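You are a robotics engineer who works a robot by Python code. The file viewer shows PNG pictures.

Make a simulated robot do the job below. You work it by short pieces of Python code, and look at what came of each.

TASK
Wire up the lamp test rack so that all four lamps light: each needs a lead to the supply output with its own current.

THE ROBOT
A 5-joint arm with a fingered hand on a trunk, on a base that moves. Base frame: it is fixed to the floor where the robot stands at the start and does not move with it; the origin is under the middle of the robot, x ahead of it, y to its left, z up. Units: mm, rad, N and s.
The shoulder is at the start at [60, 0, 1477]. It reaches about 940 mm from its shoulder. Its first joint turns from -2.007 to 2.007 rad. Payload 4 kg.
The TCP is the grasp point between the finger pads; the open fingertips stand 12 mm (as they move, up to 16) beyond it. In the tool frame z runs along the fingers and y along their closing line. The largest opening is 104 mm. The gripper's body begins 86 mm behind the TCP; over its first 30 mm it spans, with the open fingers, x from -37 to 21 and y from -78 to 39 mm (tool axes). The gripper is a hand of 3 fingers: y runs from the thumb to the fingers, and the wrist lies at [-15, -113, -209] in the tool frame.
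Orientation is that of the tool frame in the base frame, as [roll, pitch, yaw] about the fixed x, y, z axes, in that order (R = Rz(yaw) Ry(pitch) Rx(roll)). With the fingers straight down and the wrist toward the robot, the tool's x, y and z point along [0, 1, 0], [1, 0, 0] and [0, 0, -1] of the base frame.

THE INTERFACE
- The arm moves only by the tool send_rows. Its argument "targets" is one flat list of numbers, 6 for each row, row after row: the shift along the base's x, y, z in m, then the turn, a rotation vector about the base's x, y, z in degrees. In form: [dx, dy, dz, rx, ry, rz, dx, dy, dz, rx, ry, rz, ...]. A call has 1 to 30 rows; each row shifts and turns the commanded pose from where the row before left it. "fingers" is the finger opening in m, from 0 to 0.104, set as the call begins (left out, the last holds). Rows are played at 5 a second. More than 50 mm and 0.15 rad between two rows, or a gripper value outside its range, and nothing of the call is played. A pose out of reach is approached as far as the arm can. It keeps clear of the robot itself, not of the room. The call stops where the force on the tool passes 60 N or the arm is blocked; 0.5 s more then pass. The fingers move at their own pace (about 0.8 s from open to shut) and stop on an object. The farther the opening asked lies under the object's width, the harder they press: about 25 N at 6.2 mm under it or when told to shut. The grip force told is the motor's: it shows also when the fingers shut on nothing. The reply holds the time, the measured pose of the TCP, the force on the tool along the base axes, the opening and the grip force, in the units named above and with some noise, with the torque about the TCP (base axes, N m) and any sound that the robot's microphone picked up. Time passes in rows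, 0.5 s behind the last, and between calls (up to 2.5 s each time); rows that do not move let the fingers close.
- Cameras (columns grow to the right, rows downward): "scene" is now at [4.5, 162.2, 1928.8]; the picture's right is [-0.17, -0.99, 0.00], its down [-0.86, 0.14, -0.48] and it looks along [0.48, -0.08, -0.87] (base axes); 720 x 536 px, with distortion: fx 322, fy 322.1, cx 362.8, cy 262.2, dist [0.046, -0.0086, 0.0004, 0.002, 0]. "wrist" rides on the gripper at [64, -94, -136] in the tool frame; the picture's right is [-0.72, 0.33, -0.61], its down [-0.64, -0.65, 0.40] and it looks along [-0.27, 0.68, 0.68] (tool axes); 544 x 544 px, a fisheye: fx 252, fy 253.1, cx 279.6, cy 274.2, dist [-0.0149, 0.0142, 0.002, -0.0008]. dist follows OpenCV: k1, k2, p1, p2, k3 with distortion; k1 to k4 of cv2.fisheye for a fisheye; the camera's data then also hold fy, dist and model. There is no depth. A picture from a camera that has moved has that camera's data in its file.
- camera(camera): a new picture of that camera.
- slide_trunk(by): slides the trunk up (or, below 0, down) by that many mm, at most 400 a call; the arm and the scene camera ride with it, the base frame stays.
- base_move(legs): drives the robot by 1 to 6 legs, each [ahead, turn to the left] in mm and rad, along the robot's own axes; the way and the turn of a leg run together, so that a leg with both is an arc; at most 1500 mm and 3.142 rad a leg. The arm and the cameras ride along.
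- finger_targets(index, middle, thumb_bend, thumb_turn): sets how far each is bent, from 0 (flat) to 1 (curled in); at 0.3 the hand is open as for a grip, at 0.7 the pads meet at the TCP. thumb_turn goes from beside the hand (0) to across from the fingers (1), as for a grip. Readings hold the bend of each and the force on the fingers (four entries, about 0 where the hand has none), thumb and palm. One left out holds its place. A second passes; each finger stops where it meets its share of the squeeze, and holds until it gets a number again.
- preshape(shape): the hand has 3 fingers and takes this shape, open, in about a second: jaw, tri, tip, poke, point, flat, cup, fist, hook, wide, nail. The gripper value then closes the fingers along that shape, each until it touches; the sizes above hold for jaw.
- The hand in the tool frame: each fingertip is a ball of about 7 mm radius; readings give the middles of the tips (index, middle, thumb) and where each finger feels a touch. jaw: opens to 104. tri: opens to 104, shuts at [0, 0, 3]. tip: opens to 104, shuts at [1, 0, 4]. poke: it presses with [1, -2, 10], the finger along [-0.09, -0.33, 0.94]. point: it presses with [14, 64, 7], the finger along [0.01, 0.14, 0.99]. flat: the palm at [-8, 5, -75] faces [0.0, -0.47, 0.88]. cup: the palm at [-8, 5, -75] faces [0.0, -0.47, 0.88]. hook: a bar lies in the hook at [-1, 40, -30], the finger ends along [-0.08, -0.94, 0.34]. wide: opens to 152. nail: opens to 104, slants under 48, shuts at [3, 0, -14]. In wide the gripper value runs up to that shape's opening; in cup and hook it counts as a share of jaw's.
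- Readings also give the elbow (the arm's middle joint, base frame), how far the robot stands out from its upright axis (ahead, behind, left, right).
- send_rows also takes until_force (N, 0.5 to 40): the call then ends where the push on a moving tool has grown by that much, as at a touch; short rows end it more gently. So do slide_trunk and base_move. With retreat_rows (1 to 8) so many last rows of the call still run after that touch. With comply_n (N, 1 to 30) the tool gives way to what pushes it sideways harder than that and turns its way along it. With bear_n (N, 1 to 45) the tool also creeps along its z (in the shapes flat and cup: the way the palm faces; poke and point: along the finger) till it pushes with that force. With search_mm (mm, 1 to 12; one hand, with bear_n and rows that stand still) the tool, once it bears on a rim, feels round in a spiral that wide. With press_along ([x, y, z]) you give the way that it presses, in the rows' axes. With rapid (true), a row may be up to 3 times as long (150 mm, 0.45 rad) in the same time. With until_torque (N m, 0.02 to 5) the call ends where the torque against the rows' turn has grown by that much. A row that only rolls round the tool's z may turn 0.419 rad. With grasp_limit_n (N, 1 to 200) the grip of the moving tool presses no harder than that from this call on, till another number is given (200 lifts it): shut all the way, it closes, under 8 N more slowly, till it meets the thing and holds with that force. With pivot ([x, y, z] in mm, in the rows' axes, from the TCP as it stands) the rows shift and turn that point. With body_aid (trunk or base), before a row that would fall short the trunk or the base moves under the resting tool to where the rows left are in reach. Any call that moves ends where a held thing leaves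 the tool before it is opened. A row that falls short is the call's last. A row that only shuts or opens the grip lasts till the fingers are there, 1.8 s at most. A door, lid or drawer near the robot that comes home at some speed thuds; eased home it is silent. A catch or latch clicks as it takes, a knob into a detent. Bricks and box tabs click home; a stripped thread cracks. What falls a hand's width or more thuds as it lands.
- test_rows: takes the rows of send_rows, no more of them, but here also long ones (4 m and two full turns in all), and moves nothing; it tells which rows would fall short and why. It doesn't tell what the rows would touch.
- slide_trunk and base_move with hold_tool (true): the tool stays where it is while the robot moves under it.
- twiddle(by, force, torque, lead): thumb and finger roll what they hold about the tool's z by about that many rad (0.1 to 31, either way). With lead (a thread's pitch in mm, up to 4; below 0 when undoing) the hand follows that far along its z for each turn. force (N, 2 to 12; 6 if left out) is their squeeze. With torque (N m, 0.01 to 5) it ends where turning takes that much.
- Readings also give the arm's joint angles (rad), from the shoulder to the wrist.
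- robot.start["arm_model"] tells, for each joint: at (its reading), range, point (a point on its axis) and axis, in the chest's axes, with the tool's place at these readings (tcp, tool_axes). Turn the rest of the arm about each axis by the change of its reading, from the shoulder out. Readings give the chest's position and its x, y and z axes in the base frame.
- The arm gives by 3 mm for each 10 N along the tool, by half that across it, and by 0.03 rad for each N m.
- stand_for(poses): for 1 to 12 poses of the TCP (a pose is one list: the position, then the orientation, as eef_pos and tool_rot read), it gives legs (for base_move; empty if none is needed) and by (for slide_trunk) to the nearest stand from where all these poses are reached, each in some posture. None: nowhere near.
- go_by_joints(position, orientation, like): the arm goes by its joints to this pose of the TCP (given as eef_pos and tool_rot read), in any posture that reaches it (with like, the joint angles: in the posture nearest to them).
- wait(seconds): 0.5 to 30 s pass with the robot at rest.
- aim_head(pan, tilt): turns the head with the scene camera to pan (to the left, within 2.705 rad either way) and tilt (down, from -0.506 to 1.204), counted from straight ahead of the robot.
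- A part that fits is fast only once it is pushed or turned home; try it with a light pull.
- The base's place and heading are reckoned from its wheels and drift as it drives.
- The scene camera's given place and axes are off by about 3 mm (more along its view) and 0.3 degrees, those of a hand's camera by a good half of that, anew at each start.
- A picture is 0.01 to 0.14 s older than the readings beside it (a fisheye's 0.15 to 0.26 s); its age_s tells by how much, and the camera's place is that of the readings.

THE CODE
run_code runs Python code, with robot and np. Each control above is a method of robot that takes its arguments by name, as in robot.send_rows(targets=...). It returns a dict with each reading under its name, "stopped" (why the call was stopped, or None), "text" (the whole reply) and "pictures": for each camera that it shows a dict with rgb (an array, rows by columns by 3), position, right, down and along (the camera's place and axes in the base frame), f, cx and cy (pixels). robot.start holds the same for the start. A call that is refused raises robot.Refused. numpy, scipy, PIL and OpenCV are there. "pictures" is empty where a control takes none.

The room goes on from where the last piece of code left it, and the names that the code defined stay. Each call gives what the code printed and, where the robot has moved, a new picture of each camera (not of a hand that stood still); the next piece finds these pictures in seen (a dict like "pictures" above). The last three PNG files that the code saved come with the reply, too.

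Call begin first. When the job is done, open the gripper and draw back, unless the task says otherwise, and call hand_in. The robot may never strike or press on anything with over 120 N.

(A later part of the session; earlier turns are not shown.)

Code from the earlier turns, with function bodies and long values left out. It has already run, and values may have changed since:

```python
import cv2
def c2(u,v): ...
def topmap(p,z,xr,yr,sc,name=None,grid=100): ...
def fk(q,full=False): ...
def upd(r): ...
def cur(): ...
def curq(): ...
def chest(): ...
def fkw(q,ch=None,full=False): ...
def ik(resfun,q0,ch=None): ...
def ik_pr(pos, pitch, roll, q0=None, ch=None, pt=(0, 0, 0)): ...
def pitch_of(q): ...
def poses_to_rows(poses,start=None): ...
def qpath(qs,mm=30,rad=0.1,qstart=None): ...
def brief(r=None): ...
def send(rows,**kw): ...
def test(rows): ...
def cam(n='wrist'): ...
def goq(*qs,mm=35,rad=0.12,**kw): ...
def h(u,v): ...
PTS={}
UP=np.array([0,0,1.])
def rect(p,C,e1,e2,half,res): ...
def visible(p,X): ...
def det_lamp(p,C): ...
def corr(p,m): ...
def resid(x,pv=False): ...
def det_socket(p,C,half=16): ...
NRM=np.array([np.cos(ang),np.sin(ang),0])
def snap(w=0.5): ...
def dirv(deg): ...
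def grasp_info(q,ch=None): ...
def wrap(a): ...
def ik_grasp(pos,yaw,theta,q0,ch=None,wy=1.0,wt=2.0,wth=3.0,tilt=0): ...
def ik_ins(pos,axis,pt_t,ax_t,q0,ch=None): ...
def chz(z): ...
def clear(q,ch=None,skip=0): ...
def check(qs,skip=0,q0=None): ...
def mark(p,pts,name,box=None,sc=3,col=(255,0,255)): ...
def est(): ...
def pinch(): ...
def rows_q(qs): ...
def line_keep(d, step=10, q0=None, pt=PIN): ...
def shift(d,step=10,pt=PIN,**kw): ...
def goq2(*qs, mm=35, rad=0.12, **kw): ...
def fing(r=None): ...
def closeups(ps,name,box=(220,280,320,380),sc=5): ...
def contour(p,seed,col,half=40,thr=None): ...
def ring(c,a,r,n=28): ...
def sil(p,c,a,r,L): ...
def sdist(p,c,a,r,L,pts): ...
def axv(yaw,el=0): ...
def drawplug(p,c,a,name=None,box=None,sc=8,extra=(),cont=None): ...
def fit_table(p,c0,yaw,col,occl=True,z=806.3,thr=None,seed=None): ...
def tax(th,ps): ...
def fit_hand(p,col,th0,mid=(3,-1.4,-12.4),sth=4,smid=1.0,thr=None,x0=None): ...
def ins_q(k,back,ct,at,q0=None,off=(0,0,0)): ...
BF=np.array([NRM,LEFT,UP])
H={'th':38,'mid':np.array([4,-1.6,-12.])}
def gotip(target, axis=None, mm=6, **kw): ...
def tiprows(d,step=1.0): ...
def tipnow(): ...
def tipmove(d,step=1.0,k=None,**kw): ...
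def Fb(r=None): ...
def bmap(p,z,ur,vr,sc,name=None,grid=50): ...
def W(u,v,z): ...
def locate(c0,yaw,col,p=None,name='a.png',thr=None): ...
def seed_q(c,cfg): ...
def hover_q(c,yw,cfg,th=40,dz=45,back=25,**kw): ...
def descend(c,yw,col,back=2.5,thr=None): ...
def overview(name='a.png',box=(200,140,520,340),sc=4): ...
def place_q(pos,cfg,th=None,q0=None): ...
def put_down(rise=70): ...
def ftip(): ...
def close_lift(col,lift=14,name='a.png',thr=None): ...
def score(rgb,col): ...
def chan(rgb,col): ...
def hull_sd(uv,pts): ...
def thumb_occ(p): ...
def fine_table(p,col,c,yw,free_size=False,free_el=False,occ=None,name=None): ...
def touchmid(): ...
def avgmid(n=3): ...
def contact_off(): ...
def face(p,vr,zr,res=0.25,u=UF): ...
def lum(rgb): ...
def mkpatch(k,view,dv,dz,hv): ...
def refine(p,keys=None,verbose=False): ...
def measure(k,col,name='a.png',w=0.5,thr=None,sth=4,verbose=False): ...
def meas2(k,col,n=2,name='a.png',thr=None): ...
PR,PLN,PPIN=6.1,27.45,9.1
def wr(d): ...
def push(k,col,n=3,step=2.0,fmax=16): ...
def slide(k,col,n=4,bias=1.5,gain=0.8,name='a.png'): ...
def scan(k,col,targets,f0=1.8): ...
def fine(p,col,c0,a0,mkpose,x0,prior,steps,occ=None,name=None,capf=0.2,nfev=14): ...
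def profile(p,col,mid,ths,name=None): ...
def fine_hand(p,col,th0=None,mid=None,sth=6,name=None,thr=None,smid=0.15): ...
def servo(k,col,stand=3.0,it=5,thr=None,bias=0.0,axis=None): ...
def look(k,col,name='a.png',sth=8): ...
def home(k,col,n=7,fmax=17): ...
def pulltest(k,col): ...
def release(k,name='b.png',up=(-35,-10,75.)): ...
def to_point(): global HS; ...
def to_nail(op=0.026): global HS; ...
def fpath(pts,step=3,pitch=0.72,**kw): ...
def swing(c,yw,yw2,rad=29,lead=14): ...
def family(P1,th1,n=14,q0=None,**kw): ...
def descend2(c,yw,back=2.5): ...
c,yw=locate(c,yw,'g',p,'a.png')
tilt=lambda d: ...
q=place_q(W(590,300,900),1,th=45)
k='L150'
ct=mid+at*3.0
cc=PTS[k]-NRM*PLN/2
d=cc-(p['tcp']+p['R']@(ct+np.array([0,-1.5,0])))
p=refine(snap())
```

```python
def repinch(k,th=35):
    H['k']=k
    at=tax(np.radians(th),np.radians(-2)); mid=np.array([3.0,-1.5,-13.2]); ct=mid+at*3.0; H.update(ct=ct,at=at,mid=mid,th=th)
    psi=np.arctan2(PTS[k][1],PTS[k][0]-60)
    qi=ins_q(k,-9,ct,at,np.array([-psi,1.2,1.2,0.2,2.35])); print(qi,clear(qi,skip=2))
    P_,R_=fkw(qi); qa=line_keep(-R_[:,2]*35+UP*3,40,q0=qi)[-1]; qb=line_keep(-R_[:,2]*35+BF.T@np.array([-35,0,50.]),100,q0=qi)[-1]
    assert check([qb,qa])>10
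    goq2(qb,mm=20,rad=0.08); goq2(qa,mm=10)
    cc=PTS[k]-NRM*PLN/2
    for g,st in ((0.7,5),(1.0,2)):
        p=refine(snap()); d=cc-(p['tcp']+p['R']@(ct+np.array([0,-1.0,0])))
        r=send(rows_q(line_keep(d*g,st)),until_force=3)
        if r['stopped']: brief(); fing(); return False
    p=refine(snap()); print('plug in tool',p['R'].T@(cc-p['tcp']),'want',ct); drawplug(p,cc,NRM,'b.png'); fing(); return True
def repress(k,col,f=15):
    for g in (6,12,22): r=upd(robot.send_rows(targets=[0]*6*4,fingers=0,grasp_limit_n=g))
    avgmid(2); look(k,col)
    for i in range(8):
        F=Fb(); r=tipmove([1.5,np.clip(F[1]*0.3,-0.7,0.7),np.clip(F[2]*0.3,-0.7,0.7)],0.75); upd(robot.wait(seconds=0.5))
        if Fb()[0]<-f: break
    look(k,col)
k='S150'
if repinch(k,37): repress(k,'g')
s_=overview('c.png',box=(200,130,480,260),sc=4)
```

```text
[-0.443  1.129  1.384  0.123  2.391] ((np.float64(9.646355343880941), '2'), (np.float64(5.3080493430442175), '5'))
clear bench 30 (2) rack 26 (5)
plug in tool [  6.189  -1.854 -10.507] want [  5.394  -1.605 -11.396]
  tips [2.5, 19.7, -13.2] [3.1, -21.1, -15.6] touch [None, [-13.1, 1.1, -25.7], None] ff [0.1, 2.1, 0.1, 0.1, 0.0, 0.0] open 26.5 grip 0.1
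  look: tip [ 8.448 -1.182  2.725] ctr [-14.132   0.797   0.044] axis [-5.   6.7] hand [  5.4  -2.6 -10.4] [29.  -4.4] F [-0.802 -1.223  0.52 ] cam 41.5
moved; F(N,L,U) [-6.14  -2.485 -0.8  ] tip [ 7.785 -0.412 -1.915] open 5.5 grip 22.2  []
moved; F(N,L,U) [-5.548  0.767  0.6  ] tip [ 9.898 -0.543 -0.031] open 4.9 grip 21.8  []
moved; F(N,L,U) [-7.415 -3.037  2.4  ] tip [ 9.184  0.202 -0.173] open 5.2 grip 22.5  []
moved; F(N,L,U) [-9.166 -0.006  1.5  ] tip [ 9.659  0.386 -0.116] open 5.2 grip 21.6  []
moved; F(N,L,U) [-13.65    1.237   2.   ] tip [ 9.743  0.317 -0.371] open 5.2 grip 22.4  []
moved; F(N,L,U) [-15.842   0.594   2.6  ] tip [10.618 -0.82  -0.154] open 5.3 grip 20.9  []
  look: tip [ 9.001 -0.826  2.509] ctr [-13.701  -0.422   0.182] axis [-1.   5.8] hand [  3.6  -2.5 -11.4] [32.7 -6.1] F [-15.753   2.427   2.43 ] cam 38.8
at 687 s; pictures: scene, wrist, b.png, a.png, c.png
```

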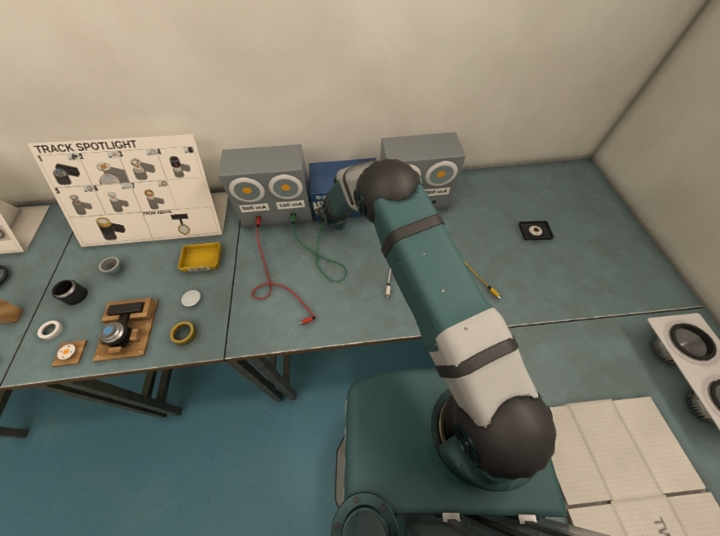

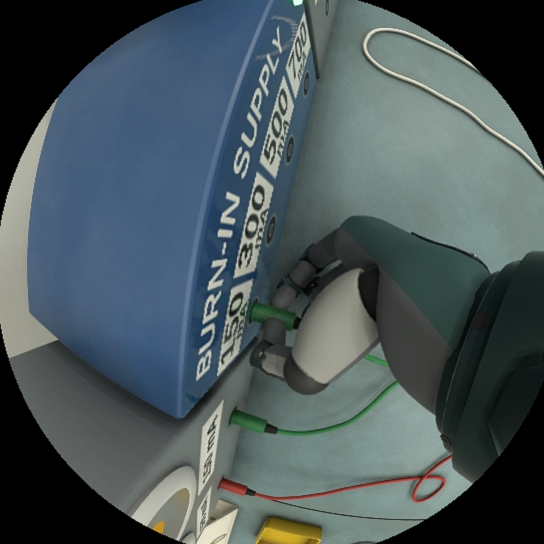

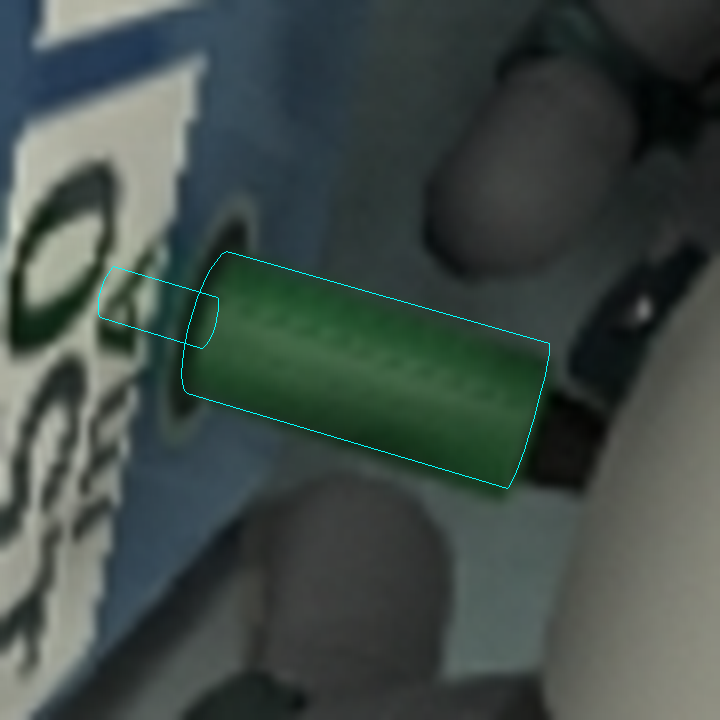

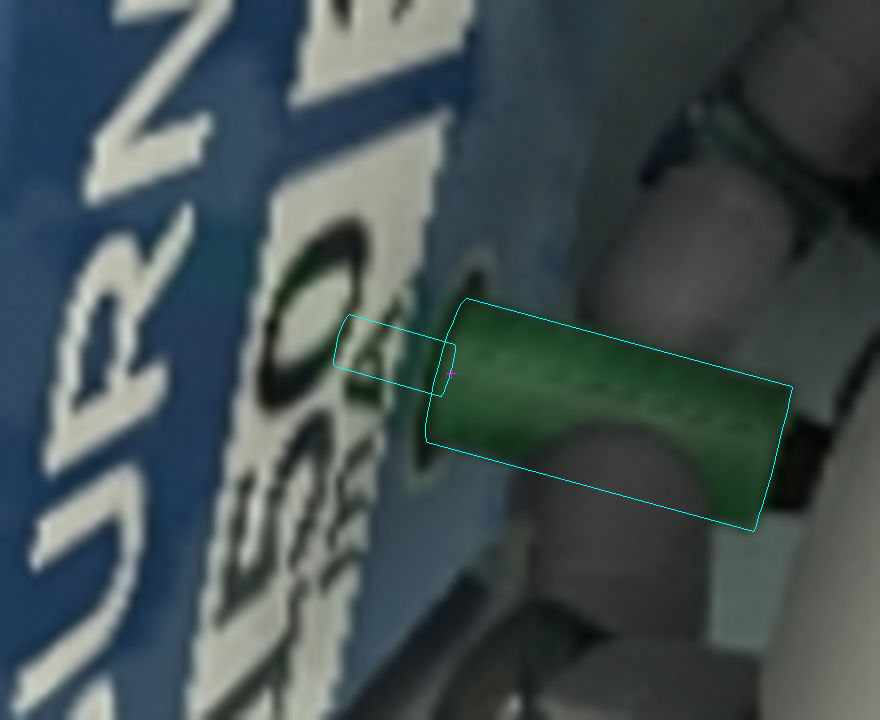

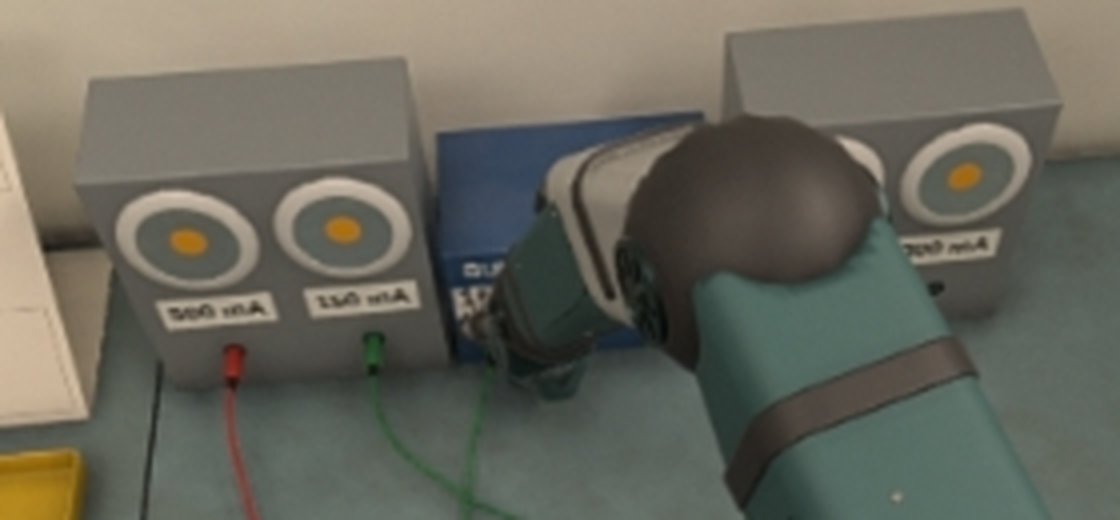

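```python
pulltest(k,'g'); release(k); upd(robot.send_rows(targets=[0]*12,fingers=0.026))
c=np.array([439,104,806.3]); q=seed_q(c,1)
for th in (0,-15,-30,-40,-45,-50,-55):
    q,e=ik_grasp(c+UP*2,0,th,q,wy=0,wt=6); print(th,q,{a:round(float(b),1) for a,b in grasp_info(q).items()},[(round(a),b) for a,b in clear(q,skip=6)])
print([j['range'] for j in robot.start['arm_model']['joints']] if 'joints' in robot.start['arm_model'] else robot.start['arm_model'])
```

```text
pull [ 4.339 -1.609 -2.41 ]
  look: tip [ 8.734 -0.85   1.417] ctr [-14.023   0.902   1.342] axis [-4.4  0.2] hand [  4.8  -2.4 -10.4] [33.3  0.6] F [ 4.342 -1.247 -1.99 ] cam 40.9
rest [-1.805 -1.777  0.11 ]
  tips [2.2, 18.2, -13.7] [2.7, -19.0, -14.7] touch None ff [0.0, 0.4, 0.0, 0.0, 0.0, 0.0] open 22.8 grip 0.1
t 703.3 pos [672.3, 285.3, 860.5] q [-0.415  1.012  1.56   0.059  2.372] F [-0.1, 0.6, 0.3] open 22.5 grip 0.1  
t 707.1 pos [641.5, 274.0, 936.7] q [-0.419  0.778  1.761  0.093  2.374] F [-0.4, 0.0, 0.1] open 22.5 grip 0.1  
Traceback (most recent call last):
  File "code115", line 1, in <module>
    pulltest(k,'g'); release(k); upd(robot.send_rows(targets=[0]*12,fingers=0.026))
                     ~~~~~~~^^^
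  File "code79", line 18, in release
    p=refine(snap()); drawplug(p,PTS[k]-NRM*PLN/2,NRM,name)
  File "code63", line 29, in refine
    so=least_squares(f,m,jac=lambda m:np.stack([(f(m+st*np.eye(6)[i])-f(m-st*np.eye(6)[i]))/(2*st[i]) for i in range(6)],1),x_scale=st*10,loss='soft_l1',f_scale=0.3,max_nfev=15); m=so.x
  File "code63", line 27, in f
    return np.r_[np.concatenate(out),m[:3]/2.5,m[3:]/0.004]
                 ~~~~~~~~~~~~~~^^^^^
ValueError: need at least one array to concatenate
at 708 s; pictures: scene, wrist, a.png
```

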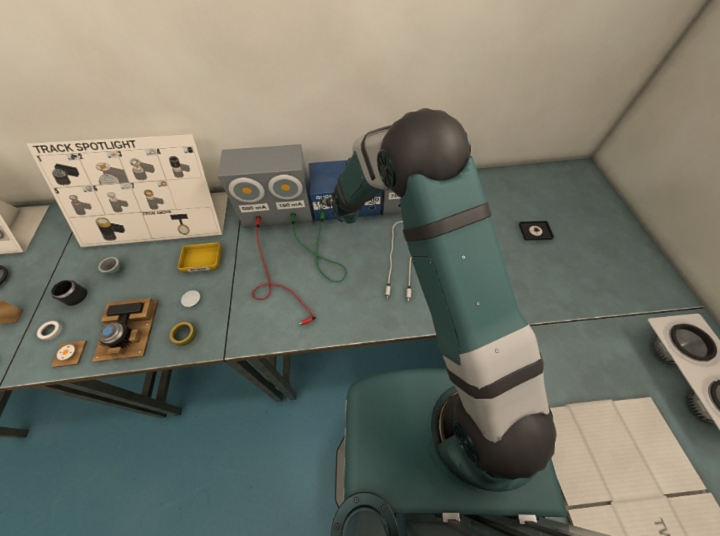

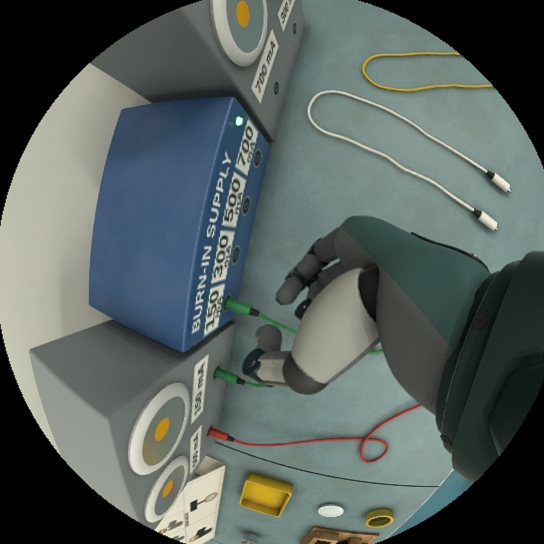

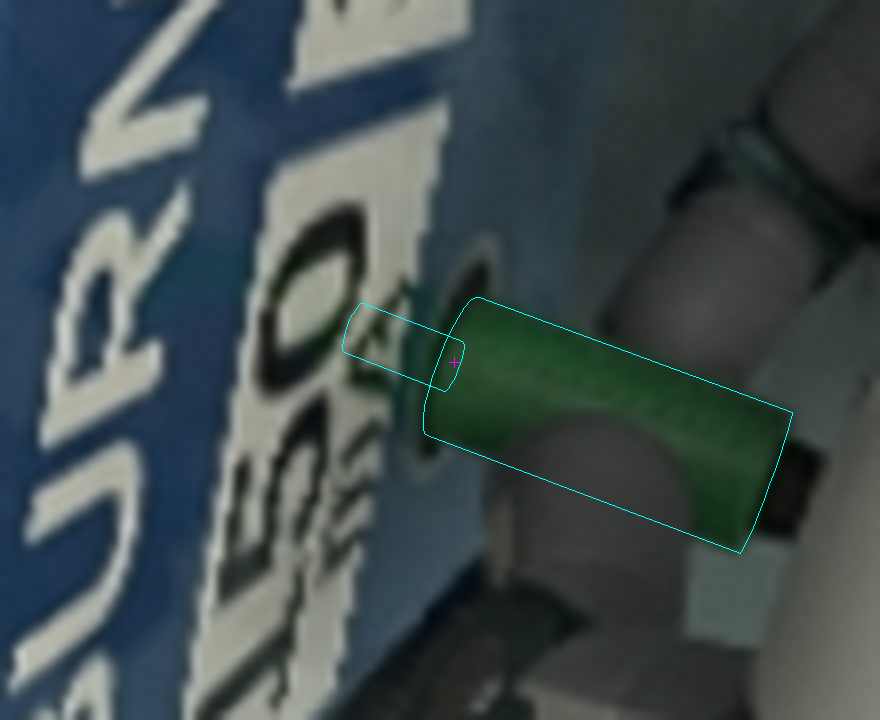

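```python
_refine=refine
def refine(p,keys=None,verbose=False):
    try: return _refine(p,keys,verbose)
    except ValueError: print('(no refine)'); return p
upd(robot.send_rows(targets=[0]*12,fingers=0.026))
c=np.array([439,104,806.3]); q=seed_q(c,1)
for th in (0,-15,-30,-40,-45,-50,-55):
    q,e=ik_grasp(c+UP*2,0,th,q,wy=0,wt=6); print(th,q,{a:round(float(b),1) for a,b in grasp_info(q).items()},[(round(a),b) for a,b in clear(q,skip=6)])
am=robot.start['arm_model']; print(str(am)[:1500])
```

```text
0 [-0.221  0.906  2.372 -0.783  0.   ] {'yaw': 102.7, 'theta': 0.0, 'ytilt': 0.0} [(22, '9'), (239, '10')]
-15 [-0.253  0.914  2.38  -0.843 -0.419] {'yaw': 123.4, 'theta': -15.0, 'ytilt': -0.0} [(26, '9'), (244, '10')]
-30 [-0.281  0.975  2.41  -1.051 -0.764] {'yaw': 139.6, 'theta': -30.0, 'ytilt': 0.0} [(25, '6'), (256, '9')]
-40 [-0.295  1.048  2.422 -1.241 -0.948] {'yaw': 147.4, 'theta': -40.0, 'ytilt': 0.0} [(22, '6'), (263, '9')]
-45 [-0.301  1.093  2.422 -1.344 -1.029] {'yaw': 150.4, 'theta': -45.0, 'ytilt': 0.0} [(20, '6'), (266, '9')]
-50 [-0.306  1.143  2.416 -1.45  -1.103] {'yaw': 153.0, 'theta': -50.0, 'ytilt': -0.0} [(17, '16'), (269, '9')]
-55 [-0.311  1.197  2.405 -1.555 -1.172] {'yaw': 155.2, 'theta': -55.0, 'ytilt': 0.0} [(6, '16'), (272, '9')]
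{'at': [1.7106, 2.49111, 0.0, 2.4747, 0.0, -1.46939, 0.07976], 'range': [[-1.95477, 1.95477], [-0.31416, 2.70526], [0.0, 0.0], [0.03491, 2.56563], [0.0, 0.0], [-2.00713, 2.00713], [-3.00197, 3.00197]], 'point': [[60.0, -0.1, -99.9], [60.0, -0.1, 0.1], [51.4, -61.1, -81.0], [35.5, -174.1, -292.7], [52.2, -56.1, -300.4], [84.7, 175.1, -239.9], [88.0, 199.2, -305.5]], 'axis': [[0.0, 0.0001, -1.0], [0.9903, -0.1393, 0.0], [0.0, 0.0, 0.0], [0.9903, -0.1393, 0.0], [0.0, 0.0, 0.0], [0.9903, -0.1393, 0.0], [0.0484, 0.3442, -0.9377]], 'slides': [False, False, False, False, False, False, False], 'tcp': [118.2, 285.2, -448.8], 'tool_axes': [[0.9767, -0.2127, -0.0277], [-0.1378, -0.5232, -0.841], [0.1644, 0.8252, -0.5404]]}
at 708 s; pictures: scene, wrist
```

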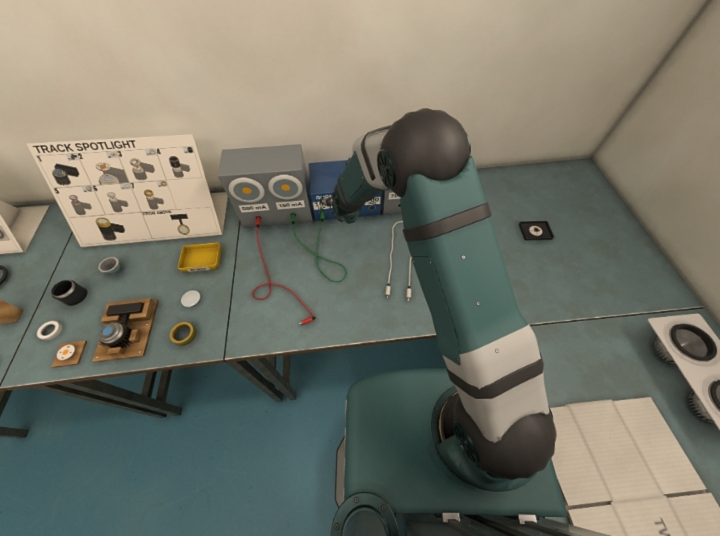

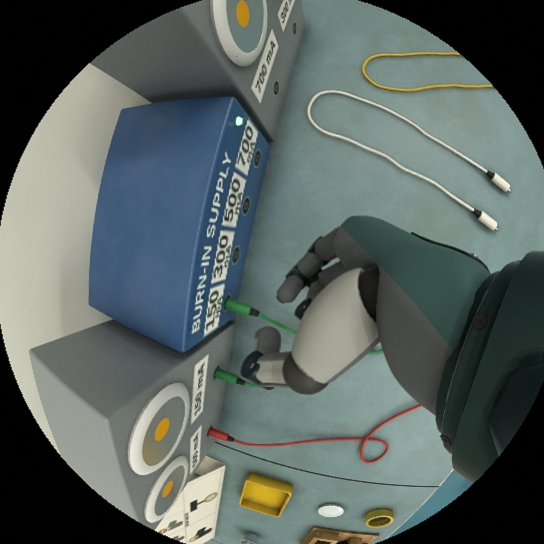

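```python
q0_,e=ik_grasp(np.array([480,130,920.]),0,0,seed_q(c,1),wy=0,wt=6)
q1_,e=ik_grasp(c+UP*50+np.array([15,-5,0]),0,-40,np.array([-0.29,1.0,2.4,-1.2,-0.95]),wy=0,wt=6); print(q0_,q1_); check([q0_,q1_])
goq2(q0_,mm=30,rad=0.12); brief()
rows=poses_to_rows(qpath([q1_],25,0.1),start=fkw(curq())); print(robot.test_rows(targets=[float(x) for x in np.ravel(rows)])['text'])
goq2(q1_,mm=25,rad=0.1); brief()
p=snap(); c,yw=locate(c,172,'w',p,'a.png')
```

```text
[-0.258  0.542  2.366 -0.412  0.   ] [-0.272  0.864  2.482 -1.117 -0.948]
clear bench 45 (5) rack 65 (0)
t 712.3 pos [479.1, 124.1, 905.4] q [-0.257  0.539  2.375 -0.422  0.   ] F [0.3, -0.1, -0.2] open 26.0 grip 0.0  
every row is in reach
fingertips at the last pose, as now bent (base frame): [[466.0, 115.0, 854.0], [443.0, 103.0, 887.0], [442.0, 81.0, 855.0]]
t 714.7 pos [464.0, 91.9, 845.6] q [-0.274  0.869  2.48  -1.121 -0.949] F [0.0, 0.5, 0.6] open 26.0 grip 0.1  
plug [441.22  104.446 806.3  ] bench [450.53   51.056 806.3  ] yaw 172.7
at 715 s; pictures: scene, wrist, a.png
```

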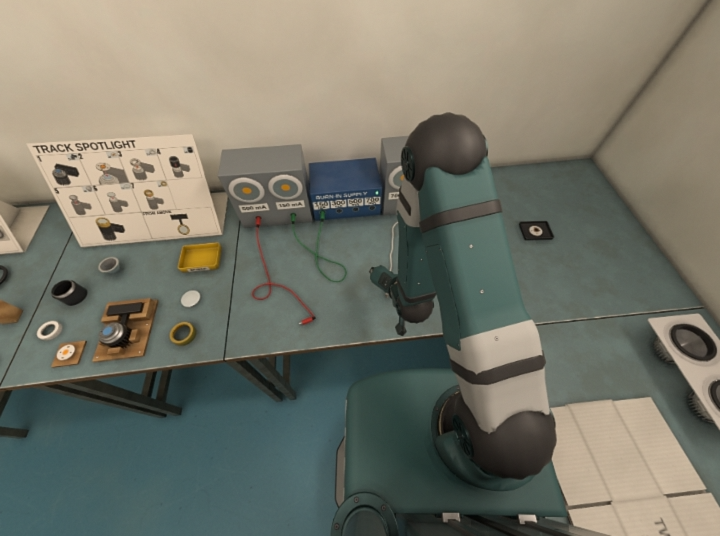

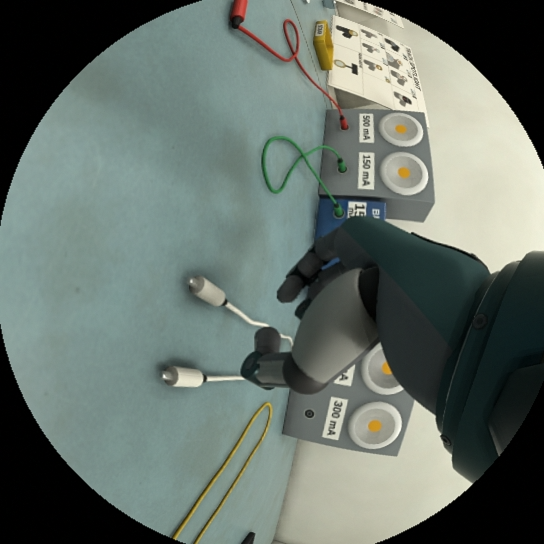

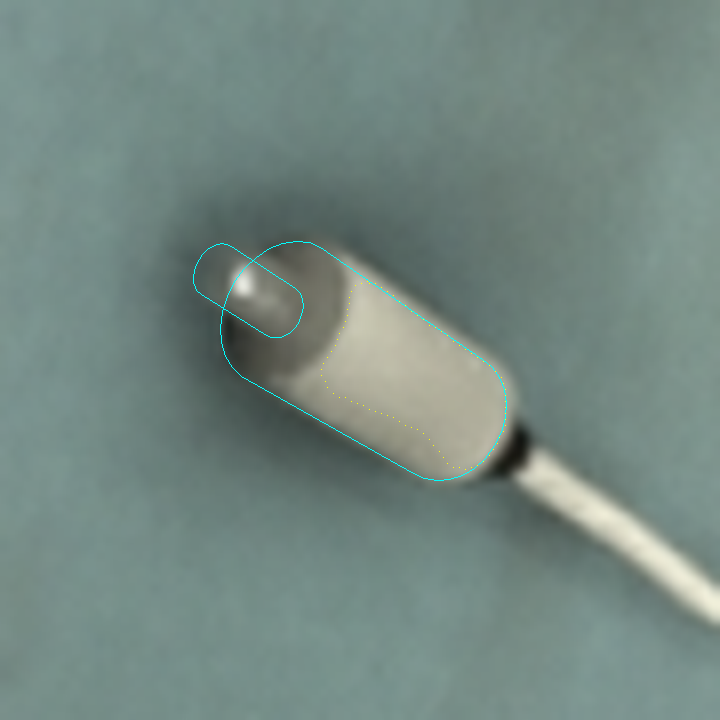

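```python
_score=score
def score(rgb,col):
    if col=='W':
        a=rgb.astype(np.float32); return (a[...,0]-0.85*a[...,1])/(a[...,0]+a[...,1]+30),0.025
    return _score(rgb,col)
_contour=contour
def contour(p,seed,col,half=40,thr=None):
    if col!='W': return _contour(p,seed,col,half,thr)
    u0,v0=int(seed[0])-half,int(seed[1])-half; k=4
    img=cv2.copyMakeBorder(p['rgb'],half,half,half,half,cv2.BORDER_CONSTANT)[v0+half:v0+3*half,u0+half:u0+3*half]
    img=cv2.resize(img,None,fx=k,fy=k,interpolation=cv2.INTER_CUBIC)
    sc,t=score(img,col); m=((cv2.GaussianBlur(sc,(0,0),1.5)>(thr or t))&(img[...,0]>70)).astype(np.uint8)
    m=cv2.morphologyEx(m,cv2.MORPH_OPEN,cv2.getStructuringElement(cv2.MORPH_ELLIPSE,(39,39)))
    n,lab=cv2.connectedComponents(m); ys,xs=np.nonzero(m); i=np.argmin((xs-half*k)**2+(ys-half*k)**2)
    cs,_=cv2.findContours((lab==lab[ys[i],xs[i]]).astype(np.uint8),cv2.RETR_EXTERNAL,cv2.CHAIN_APPROX_NONE)
    c=max(cs,key=len)[:,0,:].astype(float)
    return ((c+0.5)/k-0.5+[u0,v0])[::3]
c,yw=locate(c,172,'W',p,'b.png')
q,e=ik_grasp(c+UP*24-axv(np.radians(yw))*2.5,0,-43,curq(),wy=0,wt=6); print(q,grasp_info(q)); check([q]); goq2(q,mm=8)
p=snap(); c,yw=locate(c,172,'W',p,'a.png')
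```

```text
plug [443.342 104.94  806.3  ] bench [452.696  51.292 806.3  ] yaw 171.0
[-0.295  0.99   2.453 -1.248 -0.998] {'yaw': np.float64(149.05486639798968), 'theta': np.float64(-42.999999999999964), 'ytilt': np.float64(-1.3083034527603437e-14)}
clear bench 19 (5) rack 245 (2)
plug [445.315 104.196 806.3  ] bench [454.566  50.319 806.3  ] yaw 170.9
at 717 s; pictures: scene, wrist, b.png, a.png
```

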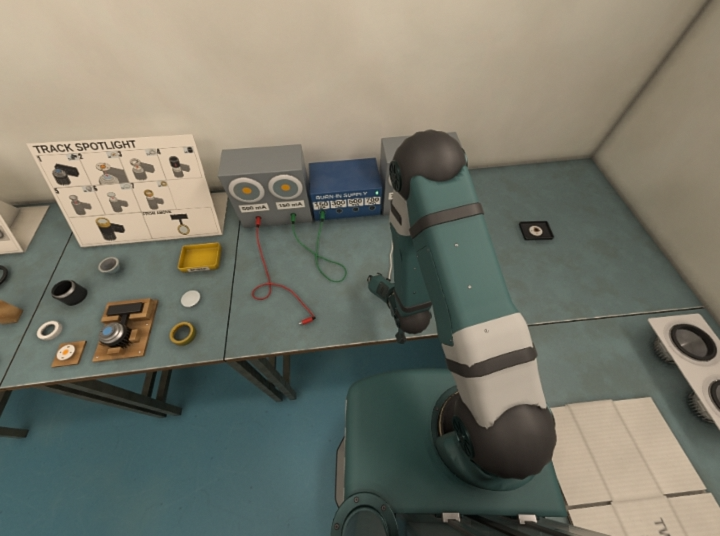

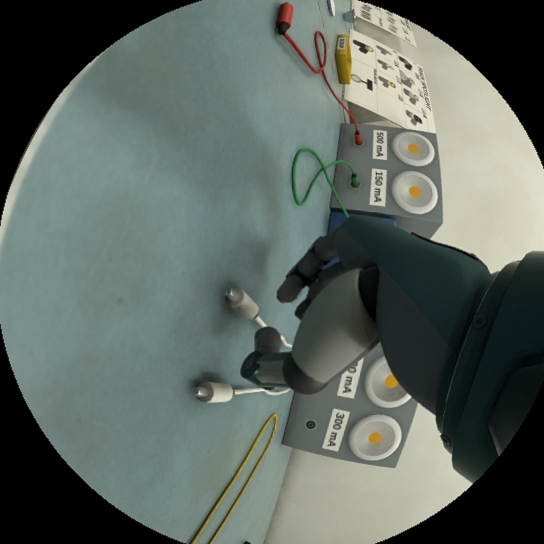

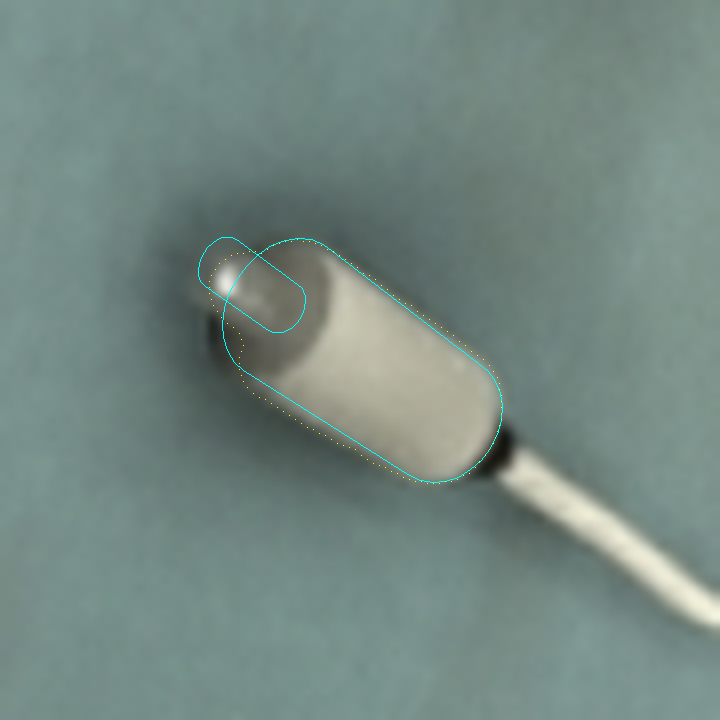

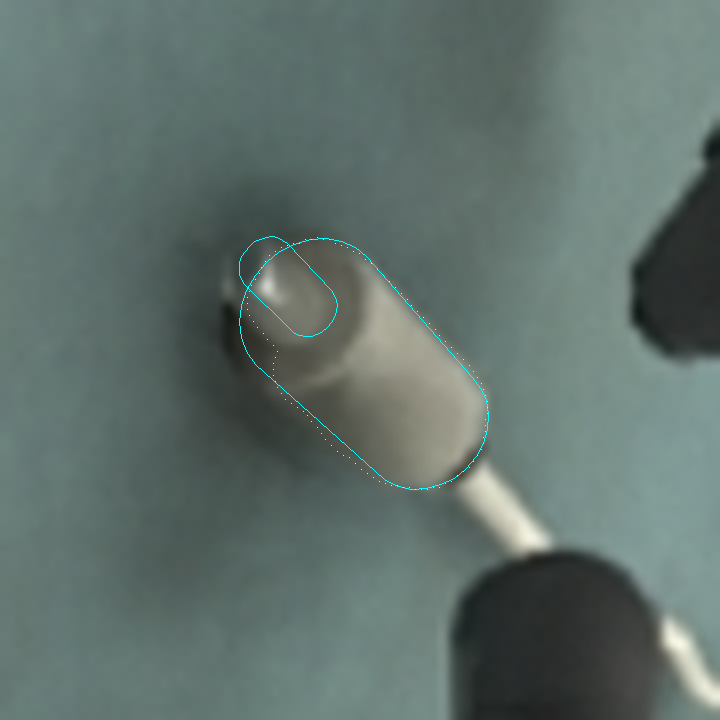

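```python
c=np.array([442.8,104.3,806.3]); yw=172
descend2(c,yw,back=1.5)
r=upd(robot.send_rows(targets=[0]*6*3,bear_n=2.5,press_along=[0,0,-1])); pa=snap(0)
r=upd(robot.send_rows(targets=[0]*6*5,fingers=0,grasp_limit_n=5,bear_n=2.5,press_along=[0,0,-1])); brief(); fing()
pb=snap(); closeups([pa,pb],'a.png',box=(230,270,330,370),sc=5); print(pinch())
```

```text
corr [ 0.445 -0.58   0.   ] {'yaw': np.float64(149.30532597965507), 'theta': np.float64(-42.87283825012677), 'ytilt': np.float64(-0.3068411656142126)}
t 720.1 pos [453.6, 98.9, 799.3] q [-0.298  1.066  2.412 -1.279 -0.998] F [-0.2, 0.2, 2.9] open 25.6 grip 0.1 STOP: stopped in row 7: the force on the tool changed by as much as was asked; the commanded pose now lies on the row's line, as far along as the tool got
  tips [2.2, 20.3, -12.9] [2.6, -21.0, -14.7] touch [[6.0, 15.5, -5.9], None, [7.5, -15.9, -8.5]] ff [1.4, 0.0, 0.1, 0.1, 0.8, 0.0] open 25.6 grip 0.1
pinch [443.494 104.964 808.456]
t 722.5 pos [454.0, 99.1, 799.8] q [-0.3    1.065  2.412 -1.279 -0.998] F [0.68, 0.84, 3.0] open 10.0 grip 4.7  
  tips [4.0, 11.7, -13.2] [3.5, -13.6, -16.1] touch [[5.1, 6.3, -8.3], None, [4.8, -8.6, -15.6]] ff [6.0, 0.1, 0.1, 0.0, 2.5, 0.0] open 10.0 grip 4.7
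[443.236 105.704 809.023]
at 723 s; pictures: scene, wrist, a.png
```

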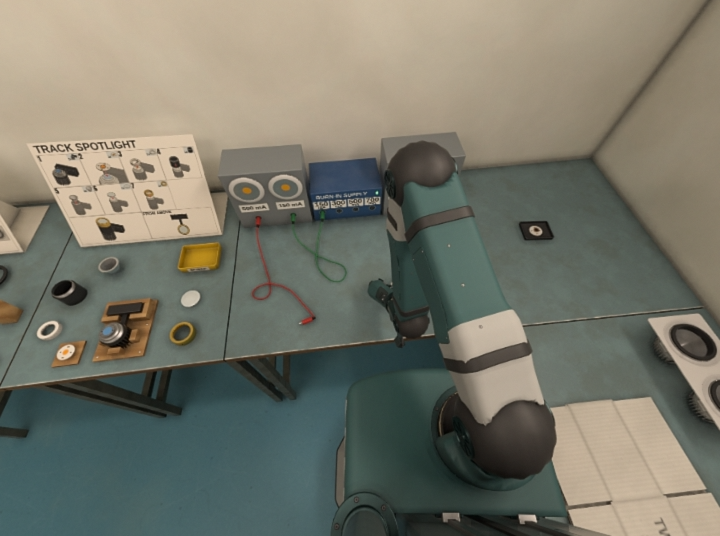

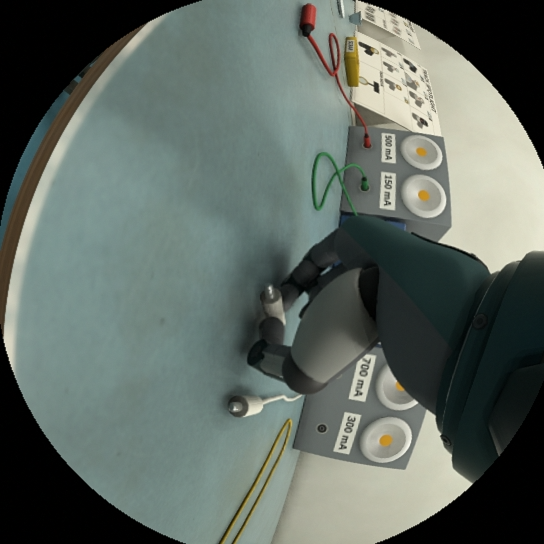

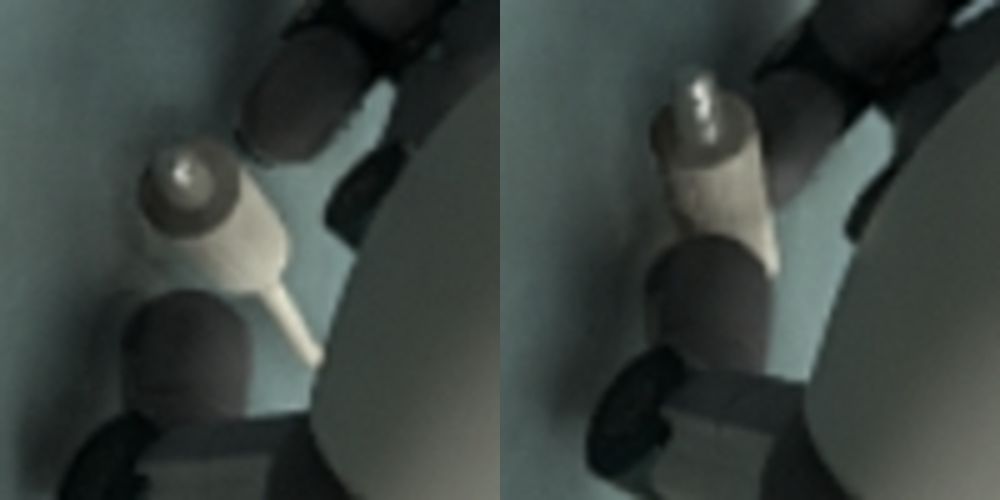

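```python
r=shift([0,0,3.0],1.5); fing(); ps=[snap()]
for P1,th in (((440,125,811.5),-15),((445,150,811.5),15)):
    r=family(np.array(P1),th,12,until_force=6); brief(); fing(); ps.append(snap())
    if r['stopped']: break
closeups(ps,'a.png',box=(230,270,330,370),sc=4); print(pinch(),grasp_info(curq()))
```

```text
tips [3.0, 11.1, -12.7] [2.6, -12.5, -15.0] touch [[0.7, 5.1, -10.5], None, [4.2, -6.5, -13.6]] ff [3.4, 0.0, 0.0, 0.0, 3.2, 0.1] open 8.4 grip 3.5
t 727.2 pos [443.6, 118.7, 797.9] q [-0.302  0.899  2.368 -0.813 -0.419] F [0.9, 0.3, 0.1] open 8.9 grip 3.2  
  tips [2.5, 10.5, -14.7] [2.3, -13.3, -15.2] touch [[-0.1, 4.3, -9.5], None, [2.0, -6.9, -10.6]] ff [2.5, 0.1, 0.0, 0.0, 2.4, 0.0] open 8.9 grip 3.2
t 730.6 pos [447.2, 151.3, 797.5] q [-0.307  0.93   2.344 -0.82   0.421] F [-0.9, -0.2, 0.7] open 8.8 grip 2.8  
  tips [2.5, 10.5, -14.7] [2.3, -13.3, -15.2] touch [[-0.2, 5.1, -9.7], None, [2.3, -8.0, -11.3]] ff [2.3, 0.0, 0.1, 0.0, 2.2, 0.0] open 8.8 grip 2.8
[446.751 150.189 812.099] {'yaw': np.float64(88.52015459349371), 'theta': np.float64(14.958334366013828), 'ytilt': np.float64(-0.11669670528530658)}
at 731 s; pictures: scene, wrist, a.png
```

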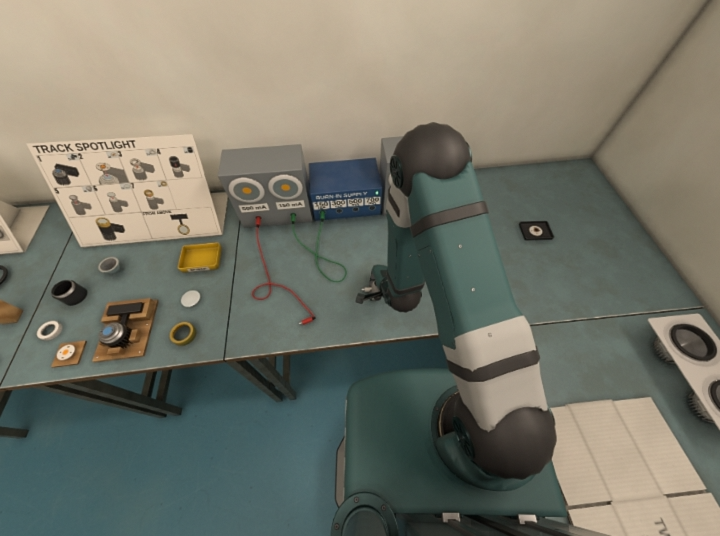

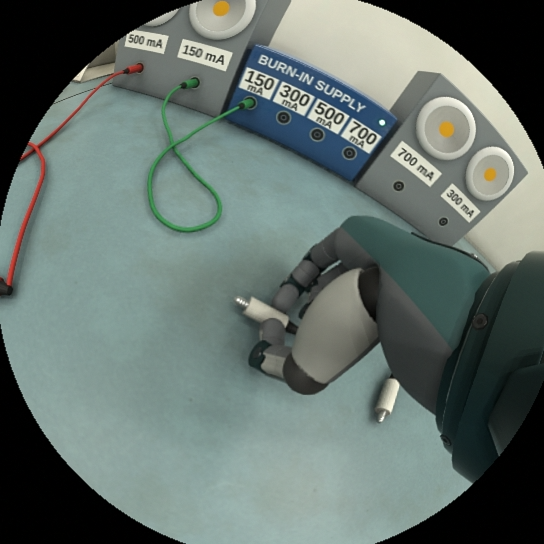

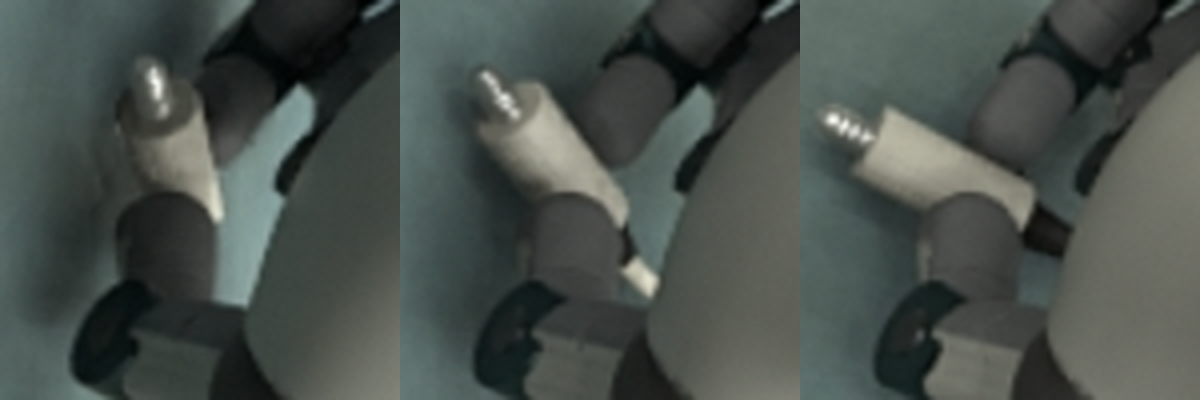

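```python
r=family(np.array([462,182,810.5]),47,12,until_force=6); brief(); fing(); ps=[snap()]
r=shift([0,0,-2.5],1,until_force=2.5); brief(); fing(); print(pinch()); ps.append(snap())
r=upd(robot.send_rows(targets=[0]*18,fingers=0.026)); fing(); p=snap(); ps.append(p)
closeups(ps,'b.png',box=(210,270,330,370),sc=4); print(grasp_info(curq()))
c,yw=locate(pinch()+axv(np.radians(68))*7,70,'w',p,'a.png'); s_=overview('c.png')
```

```text
t 734.0 pos [463.3, 189.6, 798.6] q [-0.354  1.166  2.299 -1.316  1.061] F [-0.1, -0.4, 0.9] open 7.9 grip 3.0  
  tips [2.7, 10.2, -12.9] [3.7, -13.0, -15.9] touch [[0.7, 4.5, -10.6], None, [1.6, -6.8, -10.6]] ff [3.3, 0.1, 0.0, 0.0, 3.4, 0.0] open 7.9 grip 3.0
t 737.0 pos [463.0, 189.6, 798.8] q [-0.354  1.164  2.3   -1.314  1.059] F [0.9, -0.5, 1.4] open 6.4 grip 4.9 STOP: stopped in row 3: the force on the tool changed by as much as was asked; the commanded pose now lies on the row's line, as far along as the tool got
  tips [3.8, 9.3, -12.6] [2.1, -13.8, -15.0] touch [[1.2, 5.5, -9.5], None, [2.5, -8.1, -11.7]] ff [4.5, 0.0, 0.0, 0.0, 4.3, 0.1] open 6.4 grip 4.9
[459.73  182.017 810.648]
  tips [2.0, 20.3, -14.5] [1.6, -21.4, -14.6] touch None ff [0.0, 0.0, 0.1, 0.0, 0.1, 0.0] open 26.3 grip 0.1
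{'yaw': np.float64(66.15519175765795), 'theta': np.float64(46.931177080565334), 'ytilt': np.float64(-0.034737873340519615)}
plug [459.137 190.155 806.3  ] bench [478.546 134.015 806.3  ] yaw 90.9
at 742 s; pictures: scene, wrist, b.png, a.png, c.png
```

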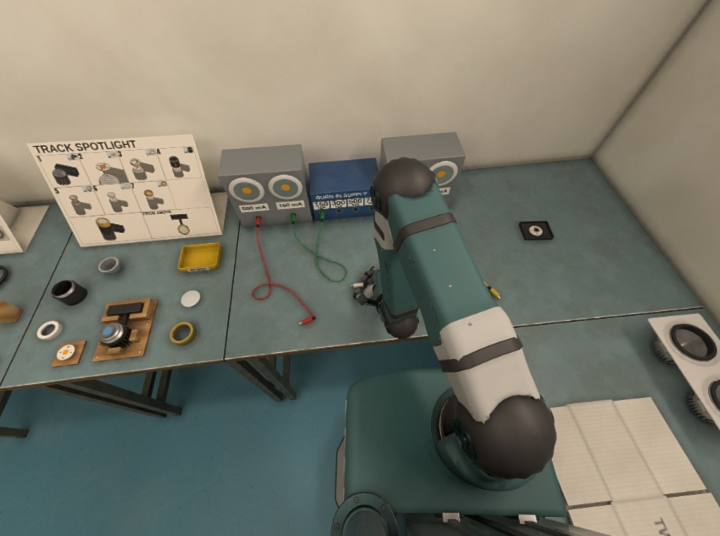

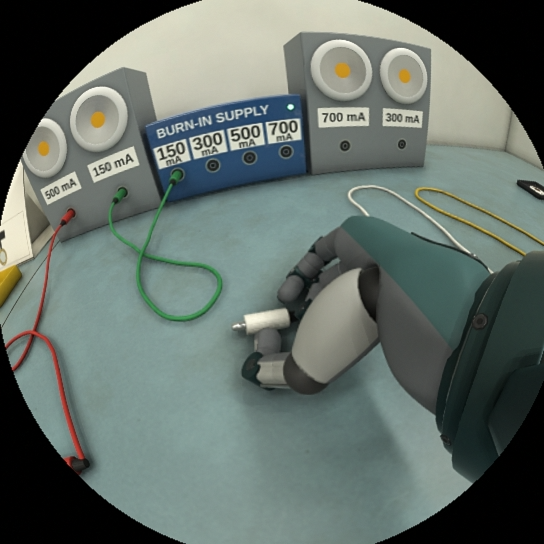

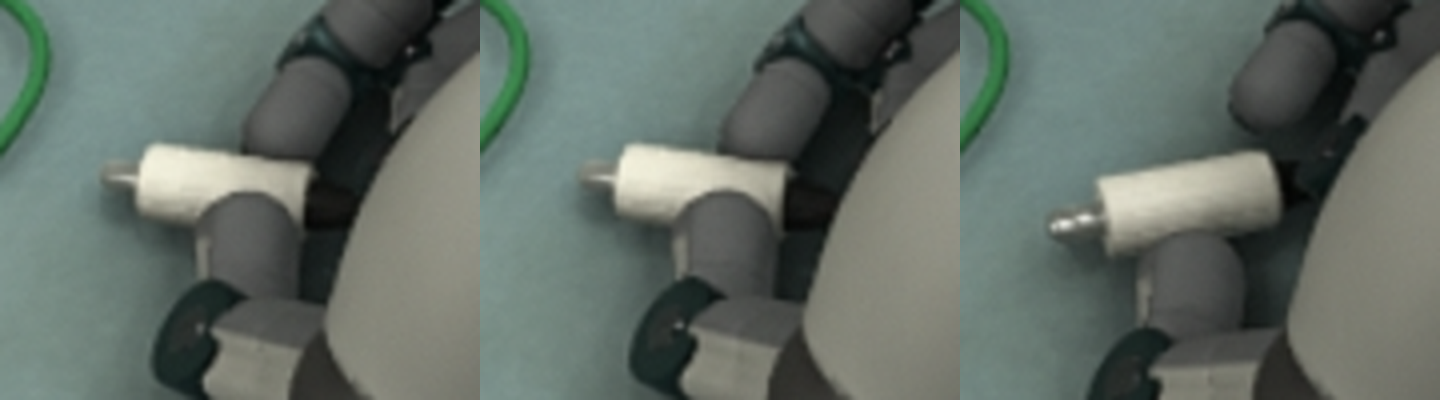

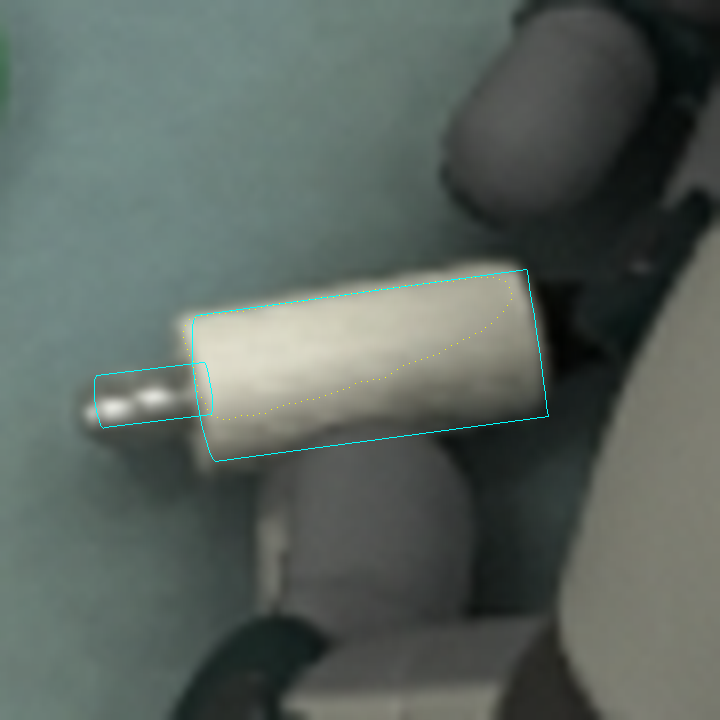

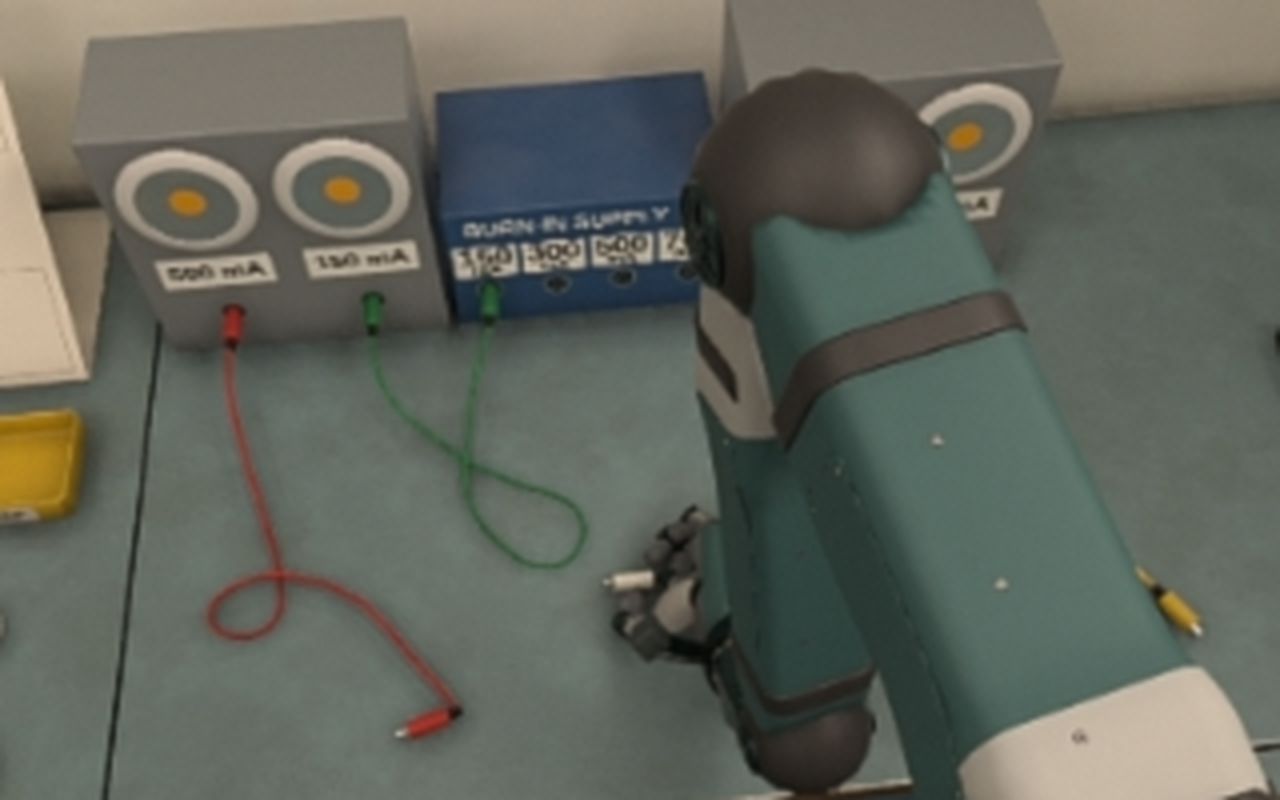

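```python
r=family(np.array([459.0,187.8,811.0]),43,4,until_force=4); brief(); fing()
r=shift([0,0,-5],1,until_force=2.5); brief(); fing(); print(pinch())
r=upd(robot.send_rows(targets=[0]*6*3,bear_n=2.5,press_along=[0,0,-1])); pa=snap(0)
r=upd(robot.send_rows(targets=[0]*6*5,fingers=0,grasp_limit_n=5,bear_n=2.5,press_along=[0,0,-1])); brief(); fing()
pb=snap(); closeups([pa,pb],'a.png',box=(230,270,330,370),sc=5); print(pinch())
```

```text
t 742.9 pos [461.3, 195.4, 797.9] q [-0.367  1.131  2.302 -1.244  1.004] F [-0.3, -0.2, 1.7] open 26.3 grip 0.0  
  tips [2.0, 20.3, -14.5] [1.6, -21.4, -14.6] touch None ff [0.0, 0.1, 0.1, 0.0, 0.0, 0.1] open 26.3 grip 0.0
t 744.5 pos [462.7, 195.6, 795.5] q [-0.367  1.134  2.297 -1.241  1.004] F [1.0, -0.9, 1.7] open 26.3 grip 0.1 STOP: stopped in row 5: the force on the tool changed by as much as was asked; the commanded pose now lies on the row's line, as far along as the tool got
  tips [2.0, 20.3, -14.5] [1.6, -21.4, -14.6] touch [None, [-10.8, 7.1, -22.9], [-1.8, -22.8, -7.4]] ff [0.0, 0.5, 0.0, 0.0, 0.4, 0.1] open 26.3 grip 0.1
[459.798 188.347 808.522]
t 746.8 pos [461.6, 196.3, 796.1] q [-0.367  1.138  2.295 -1.244  1.002] F [0.06, -0.19, 1.83] open 11.4 grip 2.9  
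  tips [2.9, 12.0, -13.9] [3.4, -14.1, -16.3] touch [[-0.2, 10.1, -11.8], None, [3.5, -10.6, -10.9]] ff [4.5, 0.0, 0.0, 0.0, 3.5, 0.0] open 11.4 grip 2.9
[459.363 188.202 808.346]
at 748 s; pictures: scene, wrist, a.png
```

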